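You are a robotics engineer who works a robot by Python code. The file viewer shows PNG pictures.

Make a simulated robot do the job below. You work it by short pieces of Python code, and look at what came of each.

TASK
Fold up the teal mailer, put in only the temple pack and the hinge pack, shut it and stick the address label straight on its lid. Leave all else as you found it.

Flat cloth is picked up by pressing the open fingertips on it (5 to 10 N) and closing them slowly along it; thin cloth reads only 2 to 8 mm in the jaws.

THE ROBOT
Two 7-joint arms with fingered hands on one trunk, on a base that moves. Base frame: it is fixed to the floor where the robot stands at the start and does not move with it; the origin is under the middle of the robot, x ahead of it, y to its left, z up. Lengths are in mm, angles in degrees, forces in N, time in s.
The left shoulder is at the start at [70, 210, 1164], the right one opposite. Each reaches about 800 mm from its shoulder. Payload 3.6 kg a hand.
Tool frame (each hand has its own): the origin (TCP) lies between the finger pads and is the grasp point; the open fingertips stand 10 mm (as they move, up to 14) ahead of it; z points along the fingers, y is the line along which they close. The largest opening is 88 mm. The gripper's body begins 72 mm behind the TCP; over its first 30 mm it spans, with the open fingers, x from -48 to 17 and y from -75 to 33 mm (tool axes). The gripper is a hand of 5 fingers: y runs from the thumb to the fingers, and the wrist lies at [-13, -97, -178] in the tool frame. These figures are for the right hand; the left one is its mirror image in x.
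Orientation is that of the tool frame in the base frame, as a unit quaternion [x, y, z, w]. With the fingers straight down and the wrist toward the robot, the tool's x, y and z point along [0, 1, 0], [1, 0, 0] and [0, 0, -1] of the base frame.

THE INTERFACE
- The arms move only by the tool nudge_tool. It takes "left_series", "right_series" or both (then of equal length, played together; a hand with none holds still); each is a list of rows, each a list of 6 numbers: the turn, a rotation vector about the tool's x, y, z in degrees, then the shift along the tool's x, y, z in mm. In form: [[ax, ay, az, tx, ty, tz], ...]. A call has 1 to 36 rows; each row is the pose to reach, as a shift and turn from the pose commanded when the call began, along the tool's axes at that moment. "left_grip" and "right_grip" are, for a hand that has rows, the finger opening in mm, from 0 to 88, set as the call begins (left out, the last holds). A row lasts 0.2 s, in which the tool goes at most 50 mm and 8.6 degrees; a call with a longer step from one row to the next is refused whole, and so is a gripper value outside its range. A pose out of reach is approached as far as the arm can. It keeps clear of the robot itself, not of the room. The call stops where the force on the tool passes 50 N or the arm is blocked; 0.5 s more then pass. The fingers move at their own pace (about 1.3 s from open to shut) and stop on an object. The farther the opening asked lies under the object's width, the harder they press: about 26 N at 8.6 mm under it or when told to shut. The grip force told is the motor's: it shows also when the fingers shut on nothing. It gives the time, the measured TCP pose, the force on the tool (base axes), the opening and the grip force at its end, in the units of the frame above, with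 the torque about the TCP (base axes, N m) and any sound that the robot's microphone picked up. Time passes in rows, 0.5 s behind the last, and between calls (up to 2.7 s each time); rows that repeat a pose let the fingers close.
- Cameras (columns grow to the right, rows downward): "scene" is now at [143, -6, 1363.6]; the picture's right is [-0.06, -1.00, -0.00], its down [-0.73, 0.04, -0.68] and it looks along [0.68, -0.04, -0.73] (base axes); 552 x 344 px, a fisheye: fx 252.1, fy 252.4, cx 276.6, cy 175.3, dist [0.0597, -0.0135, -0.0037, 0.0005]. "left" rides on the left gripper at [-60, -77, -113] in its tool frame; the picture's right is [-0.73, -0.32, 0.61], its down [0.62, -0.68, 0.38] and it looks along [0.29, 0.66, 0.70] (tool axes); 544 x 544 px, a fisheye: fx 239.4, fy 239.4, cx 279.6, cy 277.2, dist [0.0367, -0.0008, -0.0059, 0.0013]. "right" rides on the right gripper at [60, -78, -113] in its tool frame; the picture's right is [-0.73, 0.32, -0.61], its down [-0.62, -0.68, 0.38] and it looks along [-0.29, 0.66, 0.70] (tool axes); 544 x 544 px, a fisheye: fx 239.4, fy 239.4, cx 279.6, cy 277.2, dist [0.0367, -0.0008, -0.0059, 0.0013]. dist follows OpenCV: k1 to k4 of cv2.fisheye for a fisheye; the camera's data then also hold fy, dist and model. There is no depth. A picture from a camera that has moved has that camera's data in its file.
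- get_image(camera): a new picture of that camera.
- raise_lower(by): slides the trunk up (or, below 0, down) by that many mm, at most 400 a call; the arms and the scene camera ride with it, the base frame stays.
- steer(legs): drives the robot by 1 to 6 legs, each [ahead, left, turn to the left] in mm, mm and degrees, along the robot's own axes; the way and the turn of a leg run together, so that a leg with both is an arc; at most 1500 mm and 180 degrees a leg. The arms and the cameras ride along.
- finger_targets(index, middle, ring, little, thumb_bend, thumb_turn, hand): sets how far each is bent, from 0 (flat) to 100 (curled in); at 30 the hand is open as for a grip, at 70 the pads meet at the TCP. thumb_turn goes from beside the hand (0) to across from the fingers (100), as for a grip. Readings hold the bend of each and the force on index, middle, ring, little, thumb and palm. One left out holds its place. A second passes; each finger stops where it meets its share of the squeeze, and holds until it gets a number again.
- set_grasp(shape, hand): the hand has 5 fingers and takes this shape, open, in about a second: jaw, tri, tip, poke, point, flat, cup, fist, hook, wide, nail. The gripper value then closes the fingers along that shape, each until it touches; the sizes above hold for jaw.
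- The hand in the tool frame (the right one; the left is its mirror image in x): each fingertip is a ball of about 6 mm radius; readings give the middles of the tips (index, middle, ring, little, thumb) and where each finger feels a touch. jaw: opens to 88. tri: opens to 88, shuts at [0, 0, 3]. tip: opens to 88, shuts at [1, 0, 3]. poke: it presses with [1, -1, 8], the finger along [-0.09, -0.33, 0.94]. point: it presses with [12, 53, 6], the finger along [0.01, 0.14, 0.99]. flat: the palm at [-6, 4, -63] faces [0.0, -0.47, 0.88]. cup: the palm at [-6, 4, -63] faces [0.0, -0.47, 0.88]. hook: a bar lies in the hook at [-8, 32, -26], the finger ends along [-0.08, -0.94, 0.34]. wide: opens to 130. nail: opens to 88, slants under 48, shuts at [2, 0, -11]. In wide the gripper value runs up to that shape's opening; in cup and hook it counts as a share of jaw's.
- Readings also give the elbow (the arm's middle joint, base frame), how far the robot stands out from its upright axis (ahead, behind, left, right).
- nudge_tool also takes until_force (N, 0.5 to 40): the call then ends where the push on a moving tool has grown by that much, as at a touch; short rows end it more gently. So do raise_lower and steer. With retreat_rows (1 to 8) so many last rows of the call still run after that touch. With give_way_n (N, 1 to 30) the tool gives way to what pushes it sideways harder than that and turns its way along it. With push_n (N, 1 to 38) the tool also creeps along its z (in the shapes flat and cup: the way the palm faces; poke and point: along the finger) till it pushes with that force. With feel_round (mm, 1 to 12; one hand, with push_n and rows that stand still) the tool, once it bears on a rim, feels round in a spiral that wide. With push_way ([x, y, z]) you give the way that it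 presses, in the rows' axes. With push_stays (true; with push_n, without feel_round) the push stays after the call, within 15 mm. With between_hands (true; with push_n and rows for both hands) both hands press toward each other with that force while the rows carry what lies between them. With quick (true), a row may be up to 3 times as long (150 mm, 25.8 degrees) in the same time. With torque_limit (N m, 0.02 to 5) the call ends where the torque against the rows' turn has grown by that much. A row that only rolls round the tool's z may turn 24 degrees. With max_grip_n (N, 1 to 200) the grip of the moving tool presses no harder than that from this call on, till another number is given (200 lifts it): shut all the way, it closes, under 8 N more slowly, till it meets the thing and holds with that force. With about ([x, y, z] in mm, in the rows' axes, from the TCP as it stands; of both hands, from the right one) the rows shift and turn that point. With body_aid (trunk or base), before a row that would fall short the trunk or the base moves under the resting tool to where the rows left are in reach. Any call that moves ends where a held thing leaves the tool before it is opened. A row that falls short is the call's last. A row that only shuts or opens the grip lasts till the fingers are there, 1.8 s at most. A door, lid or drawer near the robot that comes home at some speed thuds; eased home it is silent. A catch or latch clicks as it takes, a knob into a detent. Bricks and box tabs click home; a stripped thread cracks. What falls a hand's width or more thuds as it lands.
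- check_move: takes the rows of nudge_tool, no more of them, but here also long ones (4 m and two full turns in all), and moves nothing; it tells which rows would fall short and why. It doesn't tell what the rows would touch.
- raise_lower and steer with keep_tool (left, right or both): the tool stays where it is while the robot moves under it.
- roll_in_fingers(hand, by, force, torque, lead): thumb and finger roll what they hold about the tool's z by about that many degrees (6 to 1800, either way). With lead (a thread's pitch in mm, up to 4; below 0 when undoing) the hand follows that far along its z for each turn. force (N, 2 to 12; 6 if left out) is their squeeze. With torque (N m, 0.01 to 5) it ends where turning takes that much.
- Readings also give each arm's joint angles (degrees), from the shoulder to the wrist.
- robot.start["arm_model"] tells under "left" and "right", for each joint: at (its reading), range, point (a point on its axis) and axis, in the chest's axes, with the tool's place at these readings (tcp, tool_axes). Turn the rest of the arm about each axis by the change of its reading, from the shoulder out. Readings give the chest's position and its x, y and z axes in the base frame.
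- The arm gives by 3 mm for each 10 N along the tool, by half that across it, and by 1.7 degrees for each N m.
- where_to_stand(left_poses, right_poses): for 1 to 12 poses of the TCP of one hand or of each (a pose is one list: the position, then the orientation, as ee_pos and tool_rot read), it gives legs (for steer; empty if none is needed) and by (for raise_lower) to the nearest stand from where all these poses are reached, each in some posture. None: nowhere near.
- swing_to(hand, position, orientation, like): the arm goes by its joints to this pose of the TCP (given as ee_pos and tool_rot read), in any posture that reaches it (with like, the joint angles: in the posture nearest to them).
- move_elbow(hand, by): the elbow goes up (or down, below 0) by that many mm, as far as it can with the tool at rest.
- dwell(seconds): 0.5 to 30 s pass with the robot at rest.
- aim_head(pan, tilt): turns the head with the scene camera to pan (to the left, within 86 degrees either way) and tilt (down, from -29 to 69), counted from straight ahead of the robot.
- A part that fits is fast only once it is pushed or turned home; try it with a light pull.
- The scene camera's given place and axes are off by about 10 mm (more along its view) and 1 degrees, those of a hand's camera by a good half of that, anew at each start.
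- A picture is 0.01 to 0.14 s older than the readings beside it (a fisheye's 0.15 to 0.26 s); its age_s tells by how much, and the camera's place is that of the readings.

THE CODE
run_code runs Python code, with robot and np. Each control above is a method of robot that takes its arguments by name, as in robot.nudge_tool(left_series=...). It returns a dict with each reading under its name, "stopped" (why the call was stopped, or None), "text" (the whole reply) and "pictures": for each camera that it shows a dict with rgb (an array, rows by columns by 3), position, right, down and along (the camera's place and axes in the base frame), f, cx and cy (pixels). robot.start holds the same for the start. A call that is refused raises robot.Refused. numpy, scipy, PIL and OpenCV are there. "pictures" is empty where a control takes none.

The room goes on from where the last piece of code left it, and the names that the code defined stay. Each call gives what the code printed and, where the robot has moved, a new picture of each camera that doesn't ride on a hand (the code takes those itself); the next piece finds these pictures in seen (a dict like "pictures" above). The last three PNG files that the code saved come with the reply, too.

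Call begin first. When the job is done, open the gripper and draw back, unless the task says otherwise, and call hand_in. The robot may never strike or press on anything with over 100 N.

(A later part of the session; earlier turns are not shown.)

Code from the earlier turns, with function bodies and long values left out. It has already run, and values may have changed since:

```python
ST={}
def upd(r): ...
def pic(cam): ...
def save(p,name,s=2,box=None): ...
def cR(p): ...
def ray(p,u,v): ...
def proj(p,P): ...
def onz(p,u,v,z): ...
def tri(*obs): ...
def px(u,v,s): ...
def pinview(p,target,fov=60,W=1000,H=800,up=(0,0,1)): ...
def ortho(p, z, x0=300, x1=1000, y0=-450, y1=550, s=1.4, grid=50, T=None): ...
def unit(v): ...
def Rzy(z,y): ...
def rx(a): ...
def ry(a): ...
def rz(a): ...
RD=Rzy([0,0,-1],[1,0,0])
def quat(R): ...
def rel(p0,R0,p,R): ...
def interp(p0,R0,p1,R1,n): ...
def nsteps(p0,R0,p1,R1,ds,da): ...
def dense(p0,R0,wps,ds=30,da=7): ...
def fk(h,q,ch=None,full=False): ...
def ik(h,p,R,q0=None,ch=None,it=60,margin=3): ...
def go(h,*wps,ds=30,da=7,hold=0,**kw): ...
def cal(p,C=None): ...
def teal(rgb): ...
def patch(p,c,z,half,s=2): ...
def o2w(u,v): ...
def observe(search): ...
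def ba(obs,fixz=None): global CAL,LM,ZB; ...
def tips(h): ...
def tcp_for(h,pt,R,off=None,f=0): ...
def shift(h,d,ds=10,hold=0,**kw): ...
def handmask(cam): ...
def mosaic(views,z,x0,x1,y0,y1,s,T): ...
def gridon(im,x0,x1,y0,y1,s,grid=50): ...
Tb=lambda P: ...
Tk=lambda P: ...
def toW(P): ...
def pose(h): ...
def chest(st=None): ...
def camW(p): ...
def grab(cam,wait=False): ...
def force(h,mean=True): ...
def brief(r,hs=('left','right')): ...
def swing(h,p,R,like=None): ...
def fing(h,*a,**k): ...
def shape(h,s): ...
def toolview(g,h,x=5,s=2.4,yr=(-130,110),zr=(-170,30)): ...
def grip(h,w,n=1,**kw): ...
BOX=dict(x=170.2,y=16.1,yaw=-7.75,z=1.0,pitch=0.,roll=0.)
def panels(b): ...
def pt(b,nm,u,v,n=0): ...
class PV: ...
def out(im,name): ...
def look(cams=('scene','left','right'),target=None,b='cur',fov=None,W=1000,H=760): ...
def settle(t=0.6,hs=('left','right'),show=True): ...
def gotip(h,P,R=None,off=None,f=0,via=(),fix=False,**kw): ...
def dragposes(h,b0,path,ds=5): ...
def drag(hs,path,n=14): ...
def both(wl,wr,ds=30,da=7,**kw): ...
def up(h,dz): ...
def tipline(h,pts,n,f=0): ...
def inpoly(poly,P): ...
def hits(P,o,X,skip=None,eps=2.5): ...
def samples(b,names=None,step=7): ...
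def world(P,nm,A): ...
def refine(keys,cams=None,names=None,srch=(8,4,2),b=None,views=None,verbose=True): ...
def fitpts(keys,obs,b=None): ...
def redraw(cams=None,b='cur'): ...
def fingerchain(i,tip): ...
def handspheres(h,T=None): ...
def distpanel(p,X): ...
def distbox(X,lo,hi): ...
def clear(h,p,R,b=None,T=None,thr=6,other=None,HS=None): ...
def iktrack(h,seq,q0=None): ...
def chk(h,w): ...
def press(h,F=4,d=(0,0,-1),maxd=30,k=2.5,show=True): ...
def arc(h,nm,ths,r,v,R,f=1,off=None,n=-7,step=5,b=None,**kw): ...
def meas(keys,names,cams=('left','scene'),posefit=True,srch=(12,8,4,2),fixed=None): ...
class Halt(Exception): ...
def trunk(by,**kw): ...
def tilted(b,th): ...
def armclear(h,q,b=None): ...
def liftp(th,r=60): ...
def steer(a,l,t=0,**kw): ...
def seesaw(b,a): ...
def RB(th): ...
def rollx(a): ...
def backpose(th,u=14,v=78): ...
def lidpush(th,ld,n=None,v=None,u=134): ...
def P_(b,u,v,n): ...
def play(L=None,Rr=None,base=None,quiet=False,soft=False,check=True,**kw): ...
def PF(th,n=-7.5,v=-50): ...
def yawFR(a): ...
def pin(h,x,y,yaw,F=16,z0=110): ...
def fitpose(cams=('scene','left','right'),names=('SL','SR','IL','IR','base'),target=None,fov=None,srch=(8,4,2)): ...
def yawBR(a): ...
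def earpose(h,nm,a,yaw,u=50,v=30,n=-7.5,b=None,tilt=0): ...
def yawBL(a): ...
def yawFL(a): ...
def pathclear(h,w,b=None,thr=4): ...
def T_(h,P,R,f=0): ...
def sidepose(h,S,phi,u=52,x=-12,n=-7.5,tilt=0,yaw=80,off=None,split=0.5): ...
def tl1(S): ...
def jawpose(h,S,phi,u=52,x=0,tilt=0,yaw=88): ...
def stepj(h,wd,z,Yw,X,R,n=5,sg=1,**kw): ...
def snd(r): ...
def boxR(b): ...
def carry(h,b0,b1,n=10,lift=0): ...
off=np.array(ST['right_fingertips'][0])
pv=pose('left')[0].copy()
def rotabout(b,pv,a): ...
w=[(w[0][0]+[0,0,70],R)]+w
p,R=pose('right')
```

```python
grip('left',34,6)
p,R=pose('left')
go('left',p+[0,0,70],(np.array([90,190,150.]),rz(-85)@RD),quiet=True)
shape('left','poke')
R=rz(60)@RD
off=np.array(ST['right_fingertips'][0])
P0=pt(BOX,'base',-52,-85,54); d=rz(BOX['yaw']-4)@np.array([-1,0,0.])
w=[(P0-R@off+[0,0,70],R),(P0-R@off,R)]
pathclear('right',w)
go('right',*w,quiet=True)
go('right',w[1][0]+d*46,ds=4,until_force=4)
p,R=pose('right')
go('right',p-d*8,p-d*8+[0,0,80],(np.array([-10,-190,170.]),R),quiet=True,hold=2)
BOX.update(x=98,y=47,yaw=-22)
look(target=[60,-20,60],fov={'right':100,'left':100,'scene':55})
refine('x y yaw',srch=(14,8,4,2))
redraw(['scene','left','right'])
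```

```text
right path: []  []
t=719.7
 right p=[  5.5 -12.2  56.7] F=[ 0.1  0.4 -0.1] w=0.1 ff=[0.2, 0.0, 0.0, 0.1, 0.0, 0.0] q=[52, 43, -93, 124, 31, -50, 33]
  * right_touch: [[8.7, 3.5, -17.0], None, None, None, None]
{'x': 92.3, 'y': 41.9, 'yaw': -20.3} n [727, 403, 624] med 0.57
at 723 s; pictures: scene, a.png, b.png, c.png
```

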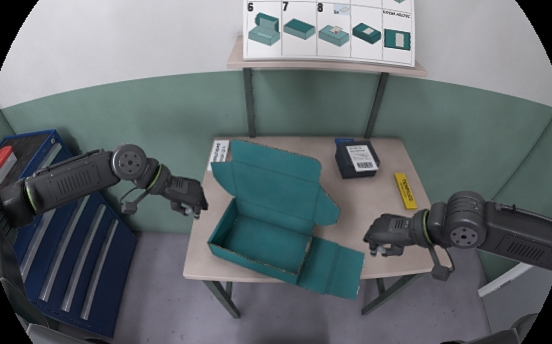

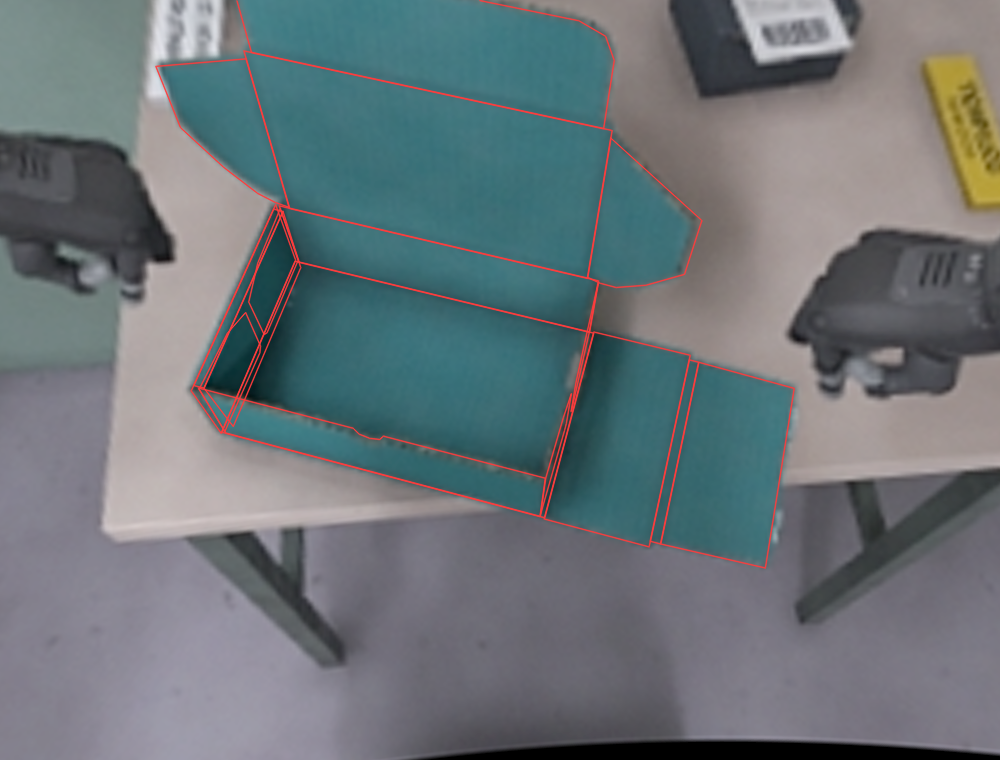

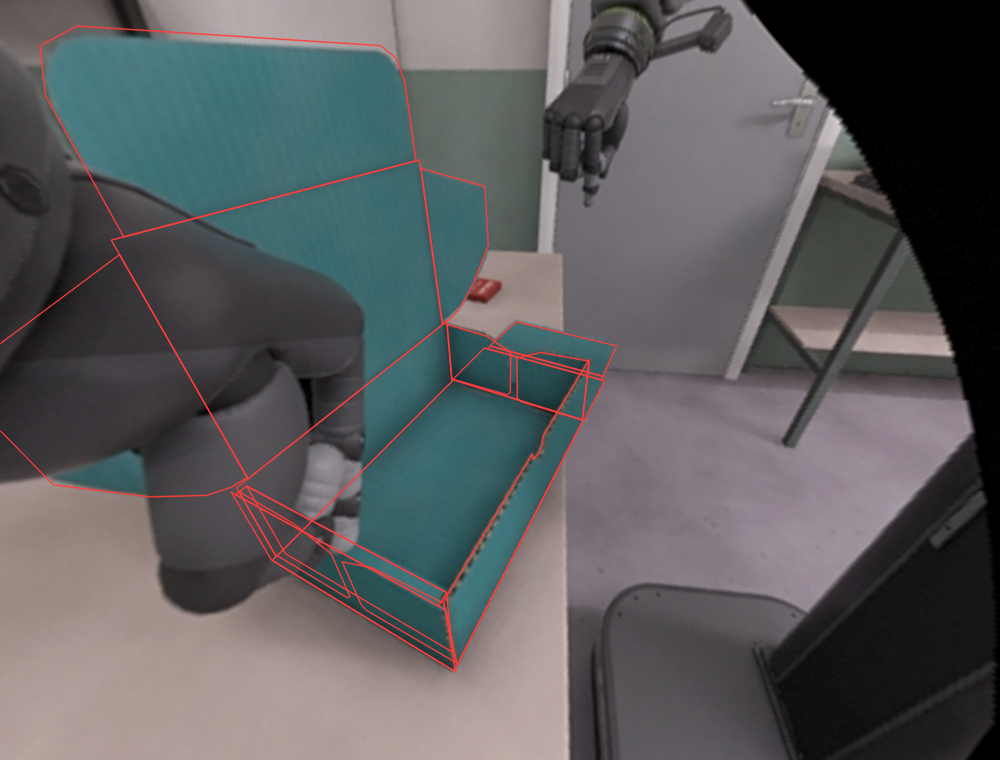

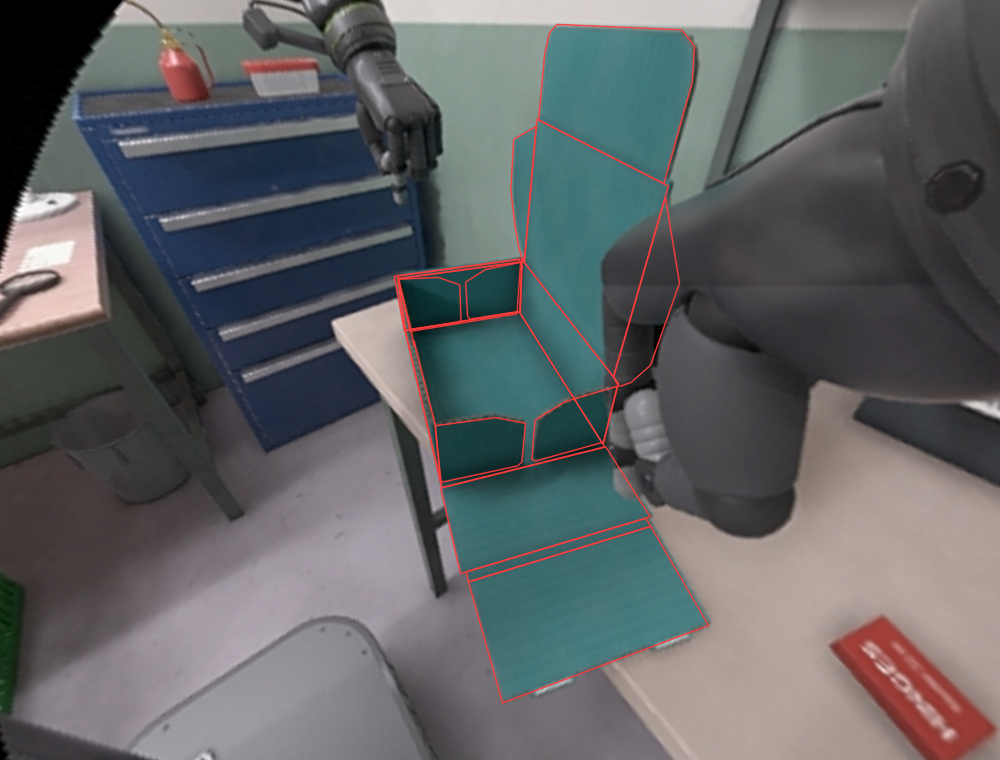

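```python
pin('left',-8,-22,-60,F=16,z0=110)
fing('right',index=0); fing('right',index=0); fing('right',index=0)
OFFR=np.array(ST['right_fingertips'][0]); print(OFFR)
def wingpose(WR,lid,u=44,v=92,n=7.5,yaw=85,tilt=-12):
    b=dict(BOX,WR=WR,lid=lid); R=rz(BOX['yaw']+yaw)@ry(tilt)@RD
    return (pt(b,'WR',u,v,n)-R@OFFR,R),b
w=[]
for WR,lid,yaw in((50,-2.7,110),(24,-2.7,108),(10,-5,98),(-5,-8,88),(-20,-10,80),(-30,-12,75)):
    x,b=wingpose(WR,lid,yaw=yaw); w.append(x); print(WR,np.round(x[0]),clear('right',*x,dict(b,WR=min(WR,24)),other=pose('left')))
pathclear('right',w[:1]); chk('right',w)
```

```text
pin path []
left pressing 13.3 tip [76.65 22.35  8.11] [13.0, 0.0, 0.0, 0.1, 0.0, 0.0]
[  9.3  72.  -10.4]
50 [  94. -162.  143.] ['WR/idx1:-8']
24 [  99. -181.  143.] ['WR/idx3:-6']
10 [  98. -191.  143.] ['WR/idx2:-7']
-5 [ 100. -196.  141.] ['WR/idx3:0']
-20 [ 105. -198.  139.] ['WR/idx3:1']
-30 [ 110. -197.  136.] ['WR/idx3:0']
right path: [['WR/idx1:1'], ['WR/idx1:-6']]  []
every row is in reach
at 736 s; pictures: scene
```

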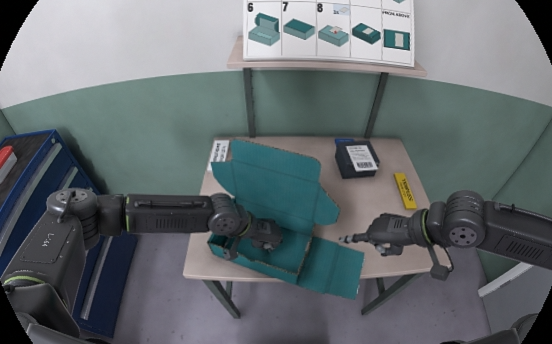

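```python
fing('right',index=0); fing('right',index=0)
OFFR=np.array(ST['right_fingertips'][0]); print(OFFR)
OFFR=np.array([10.3,80,-20.])
w=[]
for WR,lid,yaw in((48,-2.7,62),(24,-2.7,62),(10,-5,64),(-5,-8,68),(-20,-10,72),(-30,-12,75)):
    x,b=wingpose(WR,lid,yaw=yaw,u=46); w.append(x); print(WR,np.round(x[0]),clear('right',*x,dict(b,WR=min(WR,24)),other=pose('left')))
pathclear('right',w[:1]); chk('right',w)
```

```text
[ 10.6  81.2 -21.3]
48 [  35. -153.  132.] []
24 [  43. -171.  132.] ['WR/idx2:0']
10 [  56. -182.  132.] ['WR/idx3:1']
-5 [  75. -193.  130.] ['WR/idx3:1']
-20 [  94. -201.  128.] ['WR/idx3:0']
-30 [ 108. -204.  125.] ['WR/idx3:0']
right path: []  []
every row is in reach
at 738 s; pictures: scene
```

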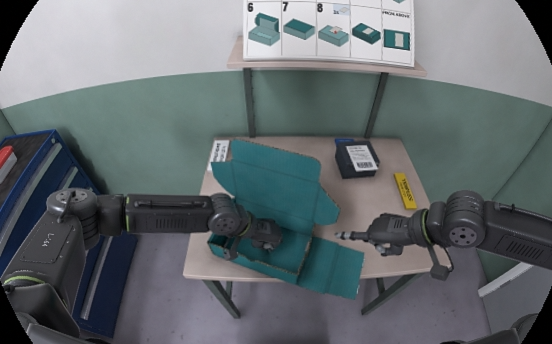

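```python
go('right',w[0],quiet=True)
r=go('right',*w[1:5],until_force=6)
settle()
BOX.update(WR=-15,lid=-10)
look(target=[120,-60,130],fov={'right':100,'left':100,'scene':50})
refine('x y yaw lid WR',srch=(10,6,3))
redraw(['scene','left','right'])
```

```text
t=743.1
 right p=[  93.  -202.6  126.4] F=[-1.8  0.2 -0.4] w=72.4 ff=[1.2, 0.1, 0.0, 0.0, 0.0, 0.0] q=[67, 76, -97, 119, 81, -19, -13]
  * left_touch: [[-4.6, 4.3, 9.4], None, None, None, None]
  * right_touch: [[10.2, 84.8, -24.2], None, None, None, None]
t=744.0
 left p=[78.8 24.6 12.2] Fm=[-1.9  2.9 14.3] w=0.0 ff=[14.7, 0.0, 0.1, 0.0, 0.0, 0.0] q=[63, 33, -103, 96, 74, -30, -16]
 right p=[  93.2 -202.6  126.6] Fm=[-0.8  0.   0.2] w=67.2 ff=[0.3, 0.0, 0.0, 0.0, 0.1, 0.1] q=[67, 76, -97, 119, 81, -19, -13]
  * left_touch: [[-4.7, 5.5, 9.2], None, None, None, None]
{'x': 93.3, 'y': 41.1, 'yaw': -20.2, 'lid': -11.5, 'WR': -9.0} n [574, 299, 637] med 0.71
at 744 s; pictures: scene, a.png, b.png, c.png
```

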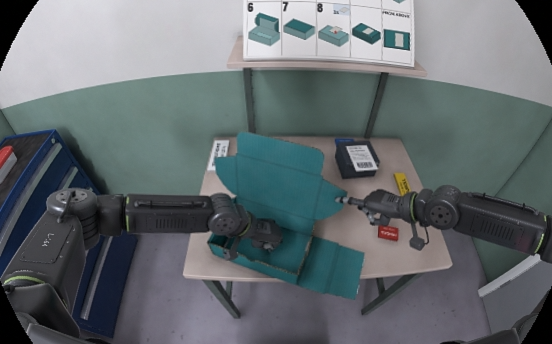

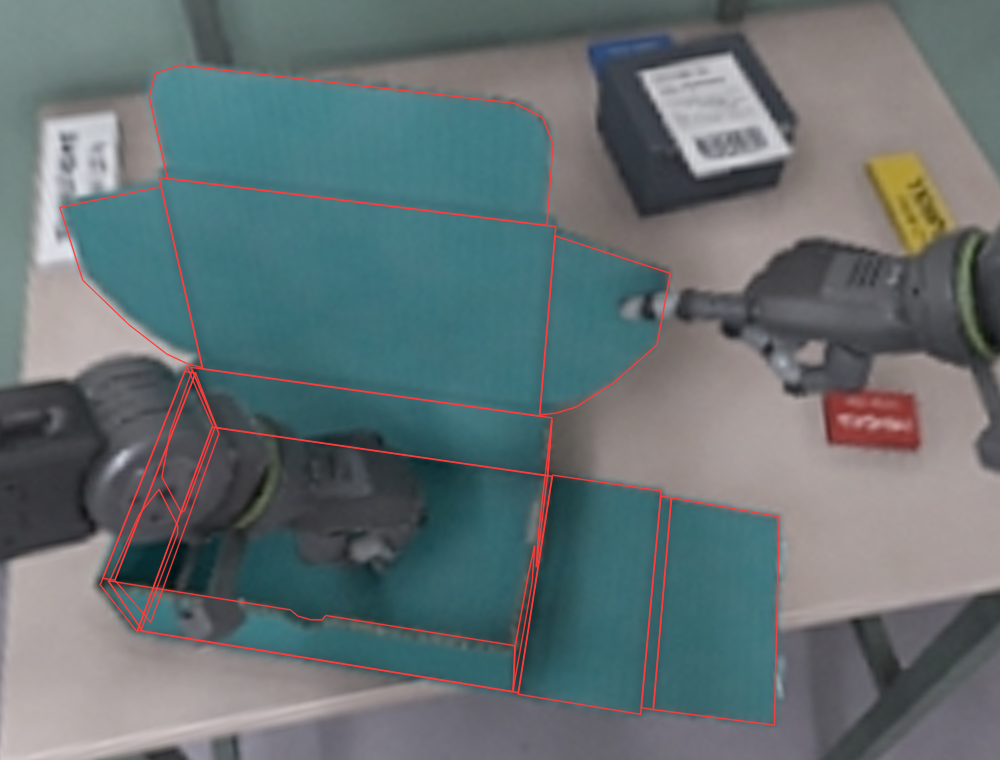

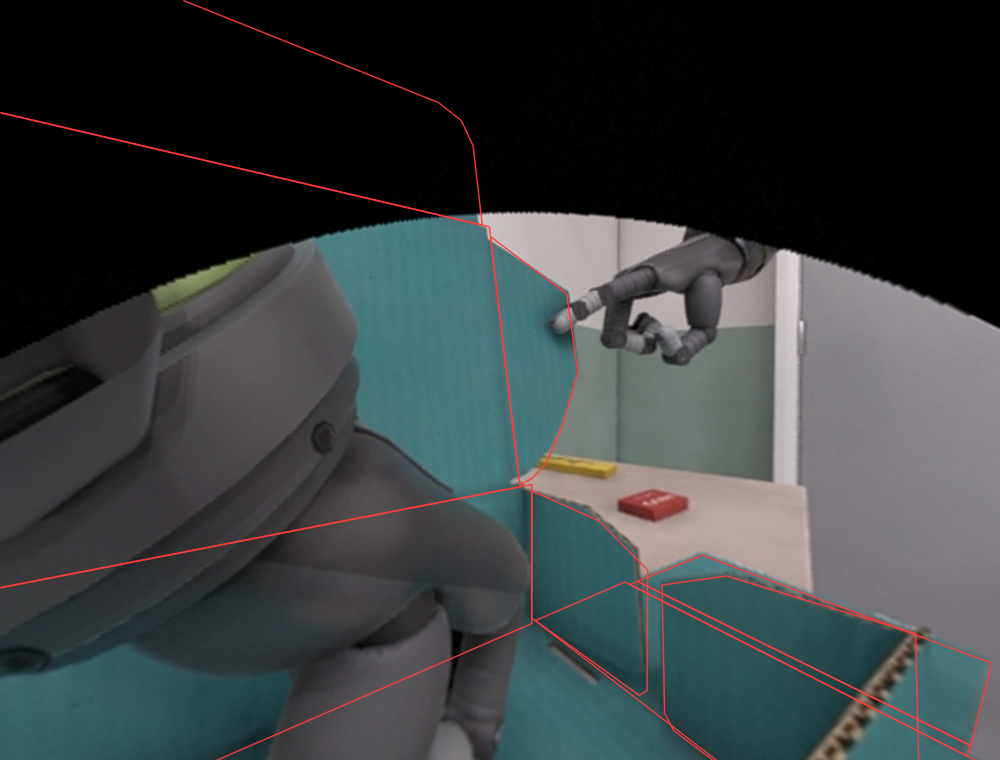

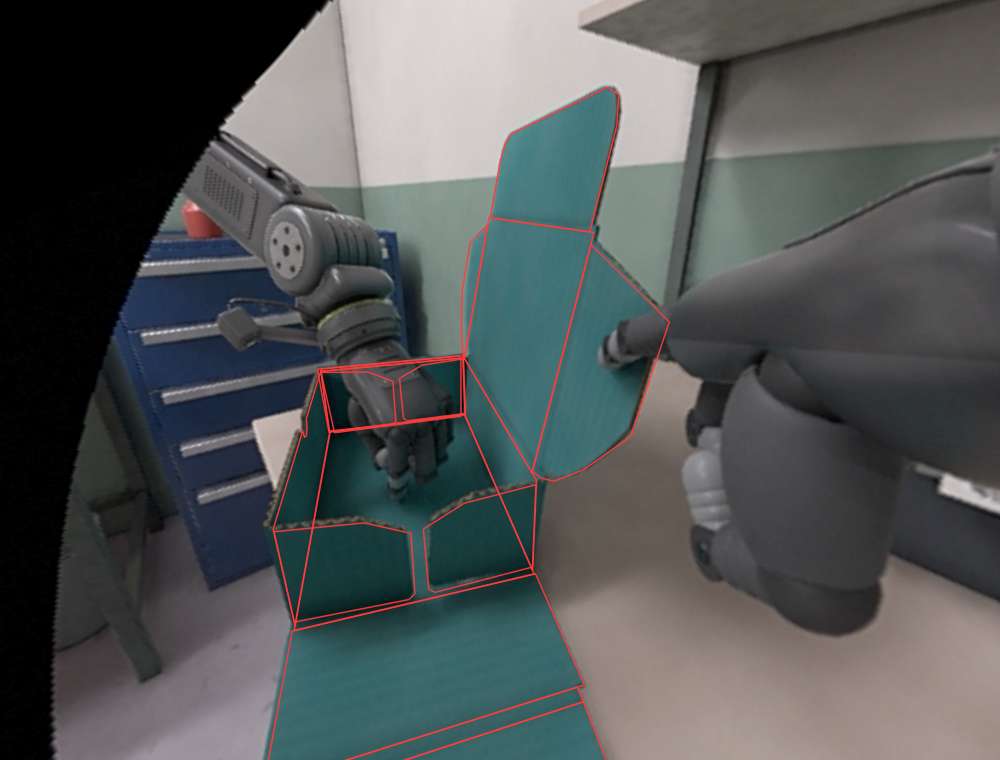

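```python
x1,_=wingpose(-28,-16,yaw=75,u=46); x2,_=wingpose(-32,-18,yaw=75,u=46)
r=go('right',x1,x2,until_force=6)
go('right',w[3],w[1],(np.array([-10,-200,140.]),rz(50)@ry(-10)@RD),quiet=True,hold=2)
BOX.update(WR=0,lid=-8)
look(target=[100,-80,100],fov={'right':100,'left':100,'scene':50})
refine('x y yaw lid WR B',srch=(10,6,3))
refine('F FR BR',srch=(4,2))
redraw(['scene','left','right'])
for u,v in((10,3),(22,9),(42,30),(64,62),(64,115)): print(np.round(rz(-BOX['yaw'])@(pt(BOX,'WR',u,v,1.5)-[BOX['x'],BOX['y'],0]),1))
```

```text
t=745.9
 right p=[ 119.3 -206.5  122.3] F=[-1.5  0.7 -0.2] w=70.6 ff=[2.4, 0.0, 0.0, 0.0, 0.0, 0.0] q=[68, 72, -97, 111, 98, -20, -31]
  * left_touch: [[-4.0, 6.3, 9.1], None, None, None, None]
  * right_touch: [[1.0, 88.8, -23.1], None, None, None, None]
{'x': 93.9, 'y': 40.2, 'yaw': -19.7, 'lid': -2.0, 'WR': -7.1, 'B': 85.2} n [643, 302, 627] med 0.8
{'F': 92.3, 'FR': 90.0, 'BR': 87.3} n [636, 289, 598] med 0.75
[  80.3 -117.8   77.5]
[  82.5 -129.7   83.3]
[  87.4 -149.6  103.9]
[  93.9 -171.4  135.3]
[ 100.2 -171.4  188. ]
at 749 s; pictures: scene, a.png, b.png, c.png
```

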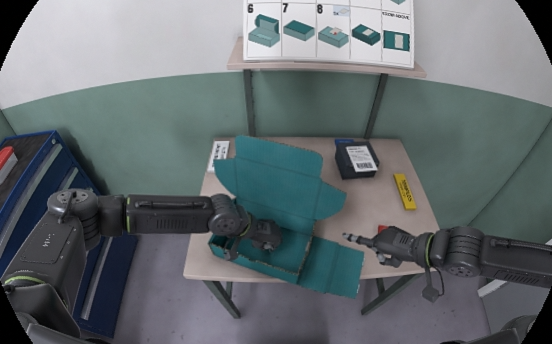

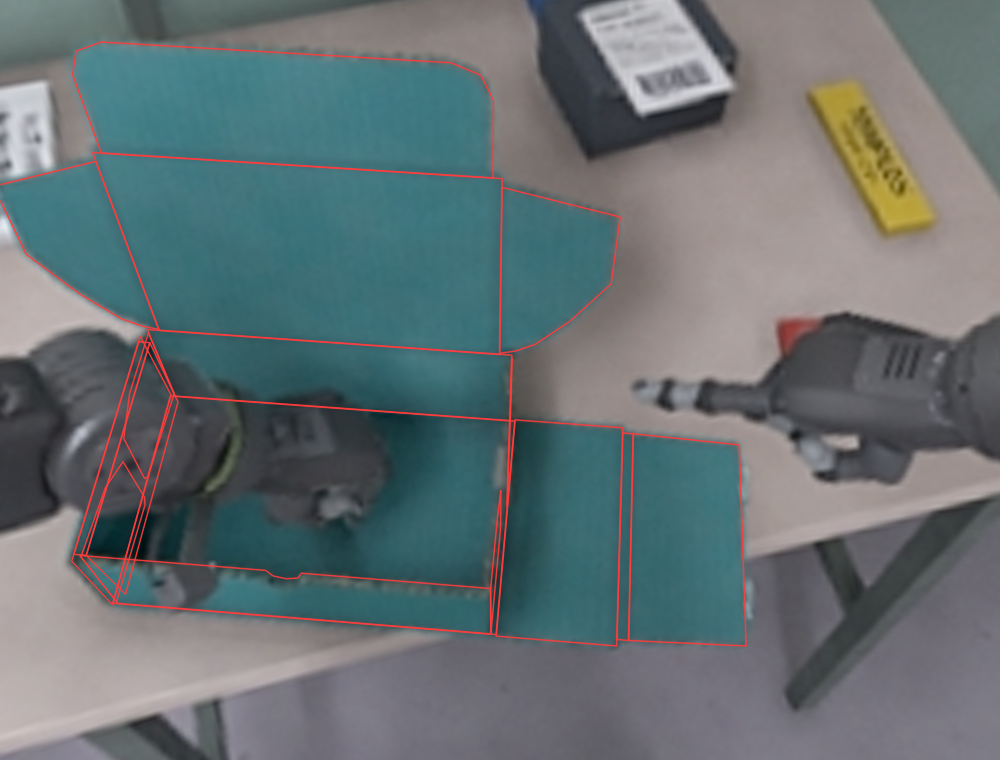

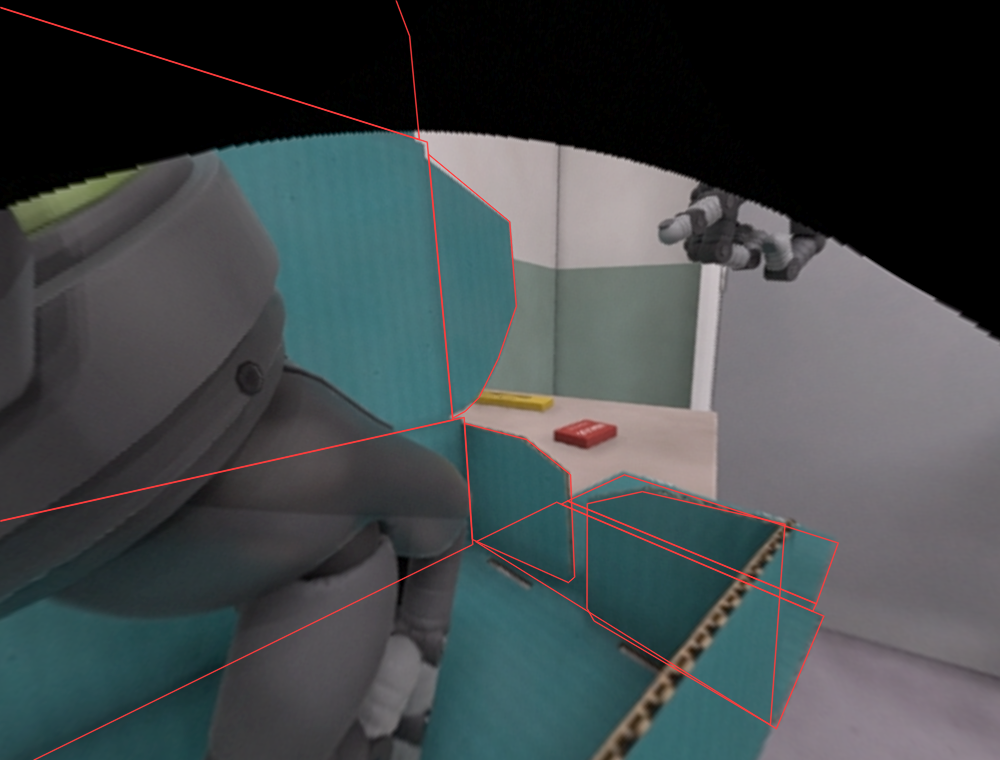

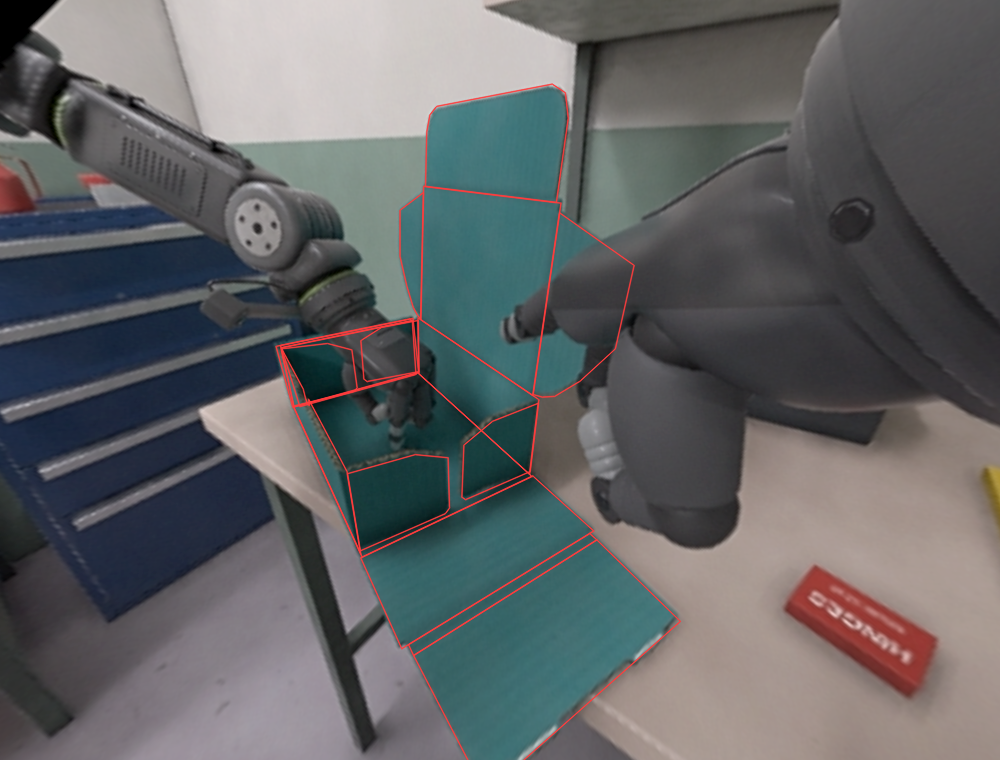

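```python
up('left',12)
p,R=pose('left'); P=pt(BOX,'base',-6,26,14)
go('left',tcp_for('left',P,R),quiet=True); press('left',14)
def tlR(S): return -10+np.clip((S-30)/60,0,1)*10
def rp(S,ph,u=54,n=-7.5,tilt=None):
    x=np.interp(S,[0,15,50],[-42,-42,-14]); yaw=np.interp(S,[0,20,60],[68,68,80])
    return sidepose('right',S,ph,u=u,x=x,n=n,tilt=tlR(S)+ph*0.25 if tilt is None else tilt,yaw=yaw,off=OFFR)
x0=rp(0,0,n=-26)[0]; x00=rp(0,0,u=100,n=-26)[0]; x000=rp(0,0,u=100,n=50)[0]
for x in (x000,x00,x0): print(np.round(x[0]),np.round(x[0]+x[1]@OFFR),clear('right',*x))
pathclear('right',[x000,x00,x0])
arcw=[rp(S,4)[0] for S in np.arange(0,91,5)]+[rp(90,ph)[0] for ph in np.arange(10,91,10)]
for S,ph in((0,4),(10,4),(20,4),(40,4),(60,4),(90,4),(90,50),(90,90)):
    x,b=rp(S,ph); print(S,ph,np.round(x[0]),clear('right',*x,b,other=pose('left')))
chk('right',[x000,x00,x0]+arcw)
```

```text
left pressing 14.7 tip [97.92 69.2   9.1 ] [14.7, 0.0, 0.1, 0.1, 0.0, 0.0]
[ -89. -290.   17.] [ -46. -227.   51.] []
[ -89. -290.  -59.] [ -46. -227.  -25.] []
[ -73. -247.  -59.] [ -31. -184.  -25.] []
right path: []  []
0 4 [ -74. -247.  -35.] ['IR/idx3:-6']
10 4 [ -73. -246.  -11.] ['IR/idx3:-4']
20 4 [ -68. -242.   11.] ['IR/idx3:-1']
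40 4 [ -39. -231.   55.] ['IR/idx3:-1']
60 4 [ -13. -206.   90.] ['IR/idx3:-1']
90 4 [   9. -145.  117.] ['IR/idx3:-1']
90 50 [  22. -106.  119.] ['IR/idx3:-0']
90 90 [ 29. -87.  99.] ['IR/idx3:0']
every row is in reach
at 755 s; pictures: scene
```

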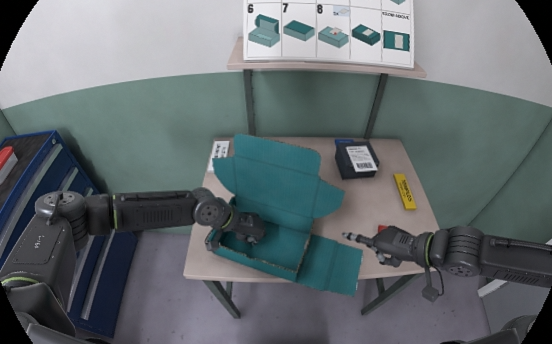

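```python
go('right',x000,x00,x0,quiet=True)
r=go('right',*arcw[:10],until_force=6)
settle()
BOX.update(SR=47,RR=2,IR=2)
look(target=[50,-100,50],fov={'right':100,'left':100,'scene':45})
refine('x y yaw SR',srch=(8,4,2))
redraw(['scene','left','right'])
```

```text
t=767.6
 right p=[ -26.5 -228.    67.6] F=[-0.3 -0.6 -0.2] w=65.5 ff=[0.6, 0.0, 0.0, 0.1, 0.0, 0.0] q=[-33, 60, 0, 128, 72, -41, -35]
  * left_touch: [[-5.4, 0.2, 7.9], None, None, None, None]
  * right_touch: [[7.3, 80.1, -21.2], None, None, None, None]
t=768.6
 left p=[100.5  67.7  12. ] Fm=[-1.3  3.6 16.3] w=0.0 ff=[16.1, 0.0, 0.0, 0.1, 0.0, 0.1] q=[63, 37, -102, 93, 86, -30, -32]
 right p=[ -26.9 -229.    67.4] Fm=[-0.3 -1.  -0.7] w=74.5 ff=[0.8, 0.0, 0.0, 0.1, 0.0, 0.0] q=[-33, 60, 0, 128, 72, -41, -35]
  * left_touch: [[-4.6, 5.6, 8.1], None, None, None, None]
  * right_touch: [[17.7, 93.4, -29.9], None, None, None, None]
{'x': 101.0, 'y': 41.7, 'yaw': -19.5, 'SR': 47.1} n [636, 369, 488] med 0.72
at 769 s; pictures: scene, a.png, b.png, c.png
```

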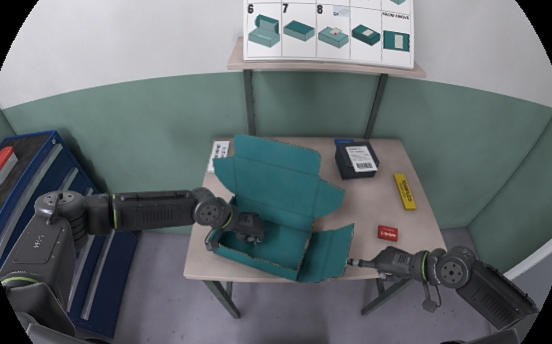

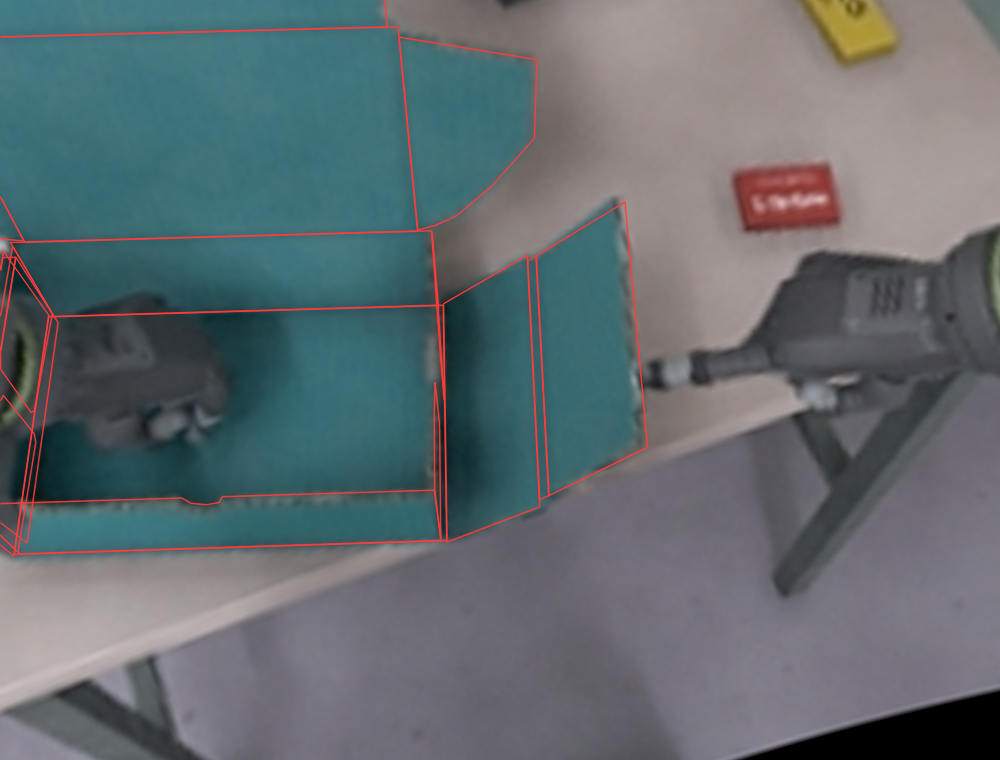

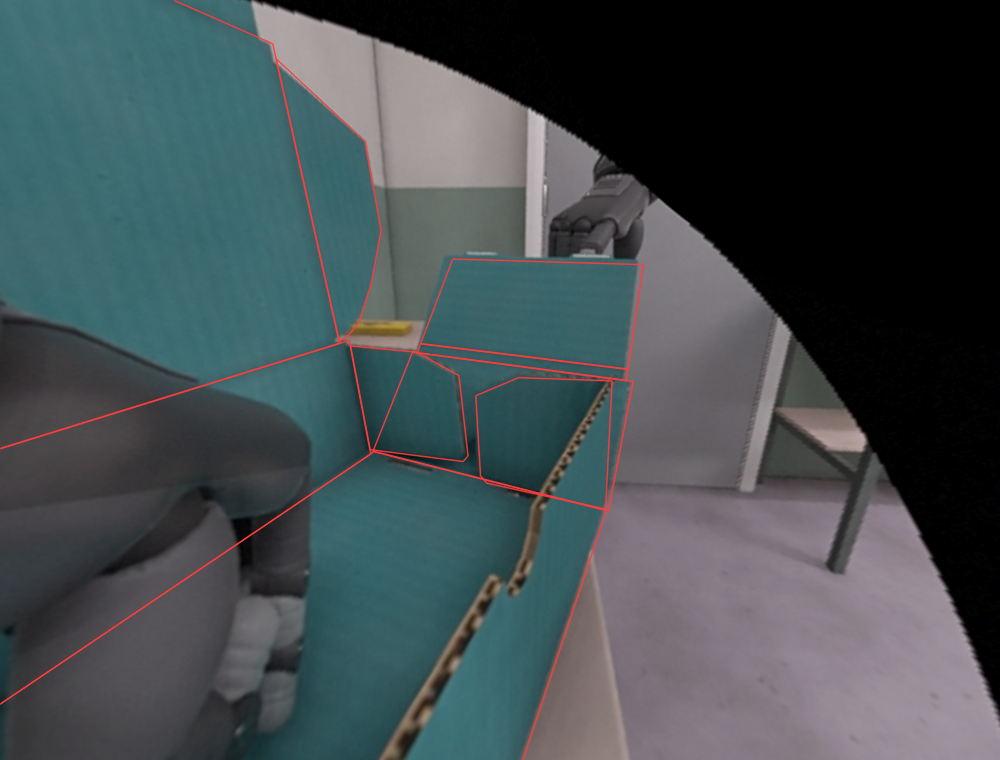

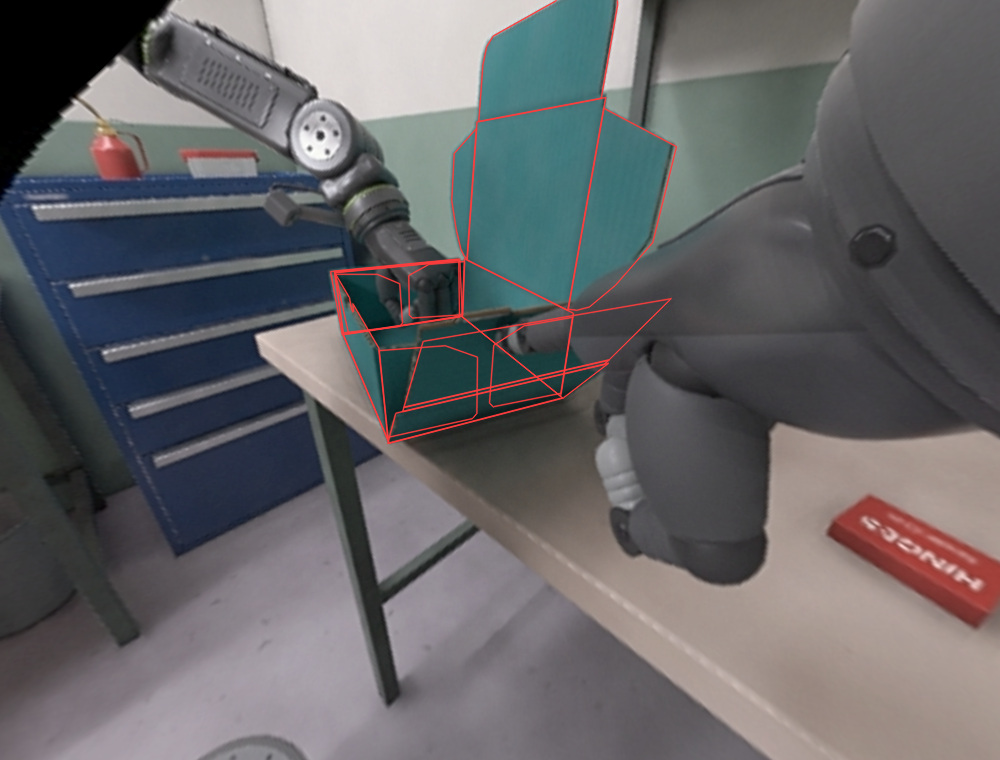

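```python
print(toW(ST['right_elbow']),chest())
arcw=[rp(S,4)[0] for S in np.arange(50,91,5)]+[rp(90,ph,tilt=ph*0.28)[0] for ph in np.arange(10,91,10)]
chk('right',arcw)
```

```text
[-334.38 -466.57  302.8 ] (array([-344.17,    9.6 ,  448.1 ]), array([[ 1., -0.,  0.],
       [ 0.,  1., -0.],
       [-0.,  0.,  1.]]))
every row is in reach
at 769 s; pictures: scene
```

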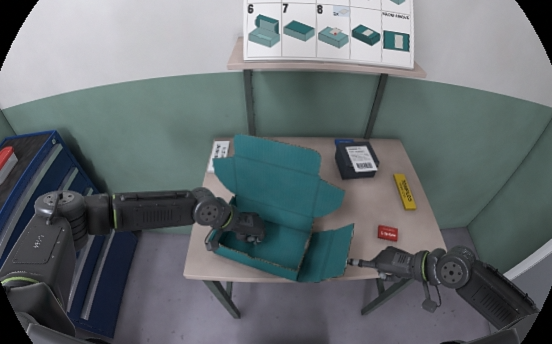

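```python
r=go('right',*arcw[:9],until_force=6)
r=go('right',*arcw[9:],until_force=6)
settle()
BOX.update(SR=89,RR=42,IR=43)
look(target=[70,-40,70],fov={'right':90,'left':90,'scene':32})
refine('x y yaw SR IR F B lid',srch=(8,4,2))
redraw(['scene','left','right'])
```

```text
t=773.8
 right p=[  16.9 -142.7  117.9] F=[-1.4 -0.5  0.7] w=66.8 ff=[0.6, 0.0, 0.1, 0.0, 0.0, 0.0] q=[4, 50, -25, 132, 56, -69, -13]
  * left_touch: [[-6.1, -8.1, 4.5], None, None, None, None]
  * right_touch: [[6.1, 83.8, -15.8], None, None, None, None]
t=777.3
 right p=[ 36.9 -85.2 101.8] F=[ 0.1 -0.7  1.3] w=73.9 ff=[1.3, 0.0, 0.0, 0.0, 0.0, 0.0] q=[55, 40, -78, 118, 59, -81, 14]
  * left_touch: [[-6.3, -7.0, 4.9], None, None, None, None]
  * right_touch: [[11.0, 87.8, -22.7], None, None, None, None]
t=778.0
 left p=[99.4 68.1  8. ] Fm=[-1.1  0.5  6.7] w=0.0 ff=[5.4, 0.0, 0.0, 0.0, 0.1, 0.1] q=[63, 37, -102, 93, 86, -30, -31]
 right p=[ 38.1 -85.6 102.1] Fm=[0.6 0.5 1.8] w=66.4 ff=[2.2, 0.1, 0.0, 0.0, 0.0, 0.0] q=[55, 40, -78, 118, 59, -81, 14]
  * left_touch: [[-6.1, -6.5, 5.0], None, None, None, None]
  * right_touch: [[9.7, 78.3, -12.3], None, None, None, None]
{'x': 96.9, 'y': 46.9, 'yaw': -19.3, 'SR': 87.2, 'IR': 42.6, 'F': 94.7, 'B': 84.7, 'lid': -1.0} n [346, 221, 245] med 0.62
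at 778 s; pictures: scene, a.png, b.png, c.png
```

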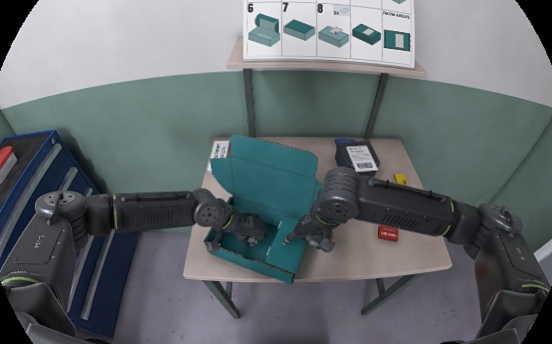

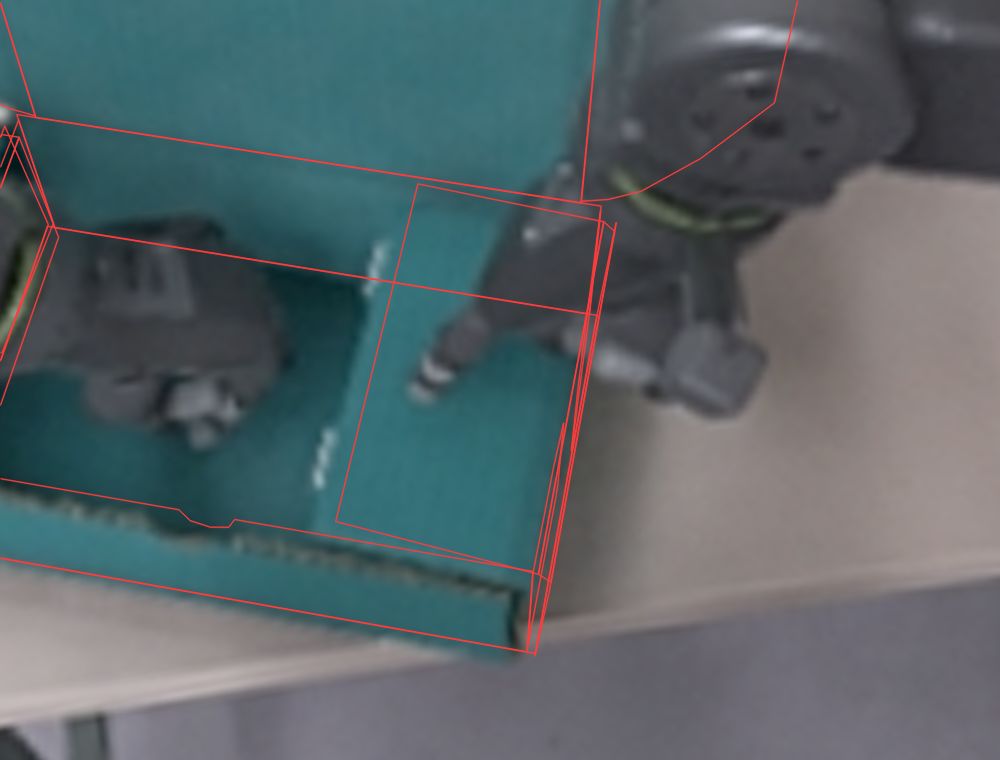

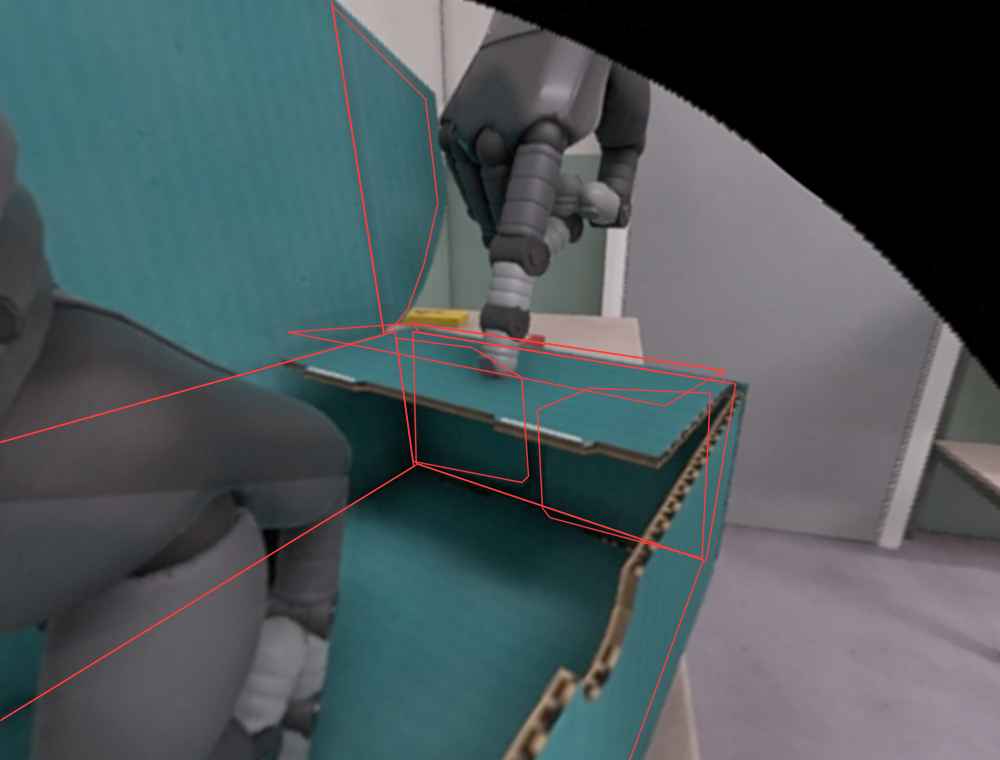

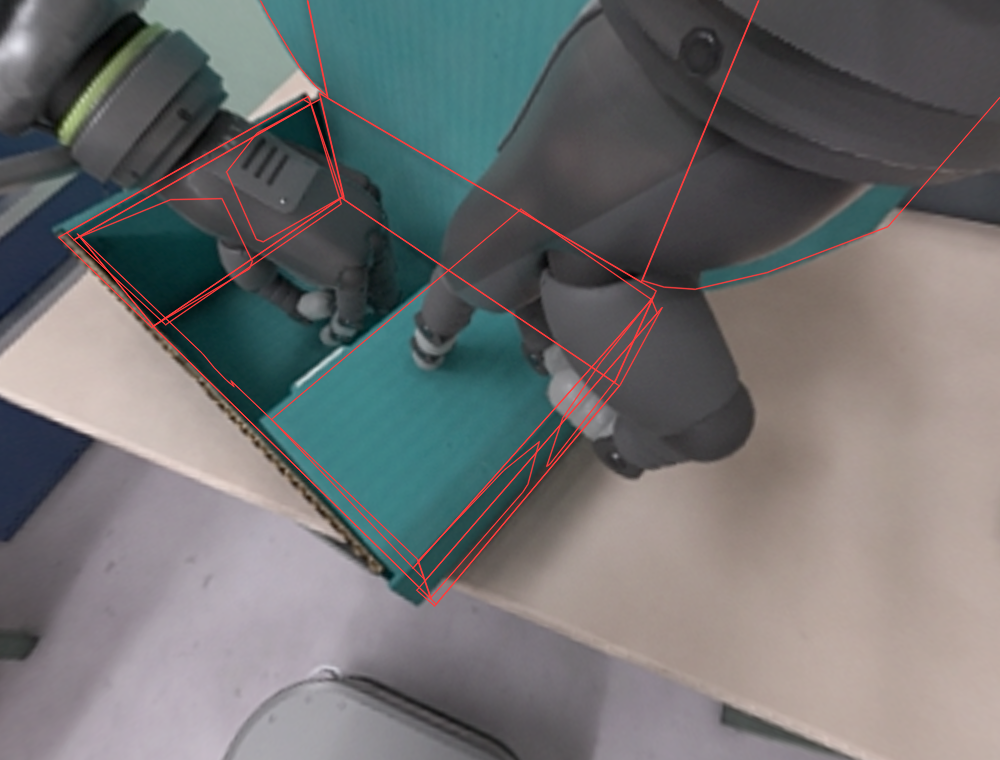

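```python
BOX.update(x=94,y=52,yaw=-20.5,F=91,B=86,SR=89,RR=45,IR=46,lid=-2)
refine('x y yaw',srch=(10,5,2)); refine('x y yaw SR IR F B lid',srch=(5,3,2))
redraw(['scene','left','right'])
press('left',13,maxd=0)
```

```text
{'x': 96.4, 'y': 51.5, 'yaw': -20.7} n [403, 279, 280] med 0.51
{'x': 96.1, 'y': 50.8, 'yaw': -20.7, 'SR': 89.2, 'IR': 44.0, 'F': 91.8, 'B': 84.2, 'lid': 0.5} n [410, 288, 293] med 0.46
left pressing 12.9 tip [95.32 74.97  9.4 ] [13.2, 0.0, 0.1, 0.0, 0.0, 0.0]
at 781 s; pictures: scene, a.png, b.png, c.png
```

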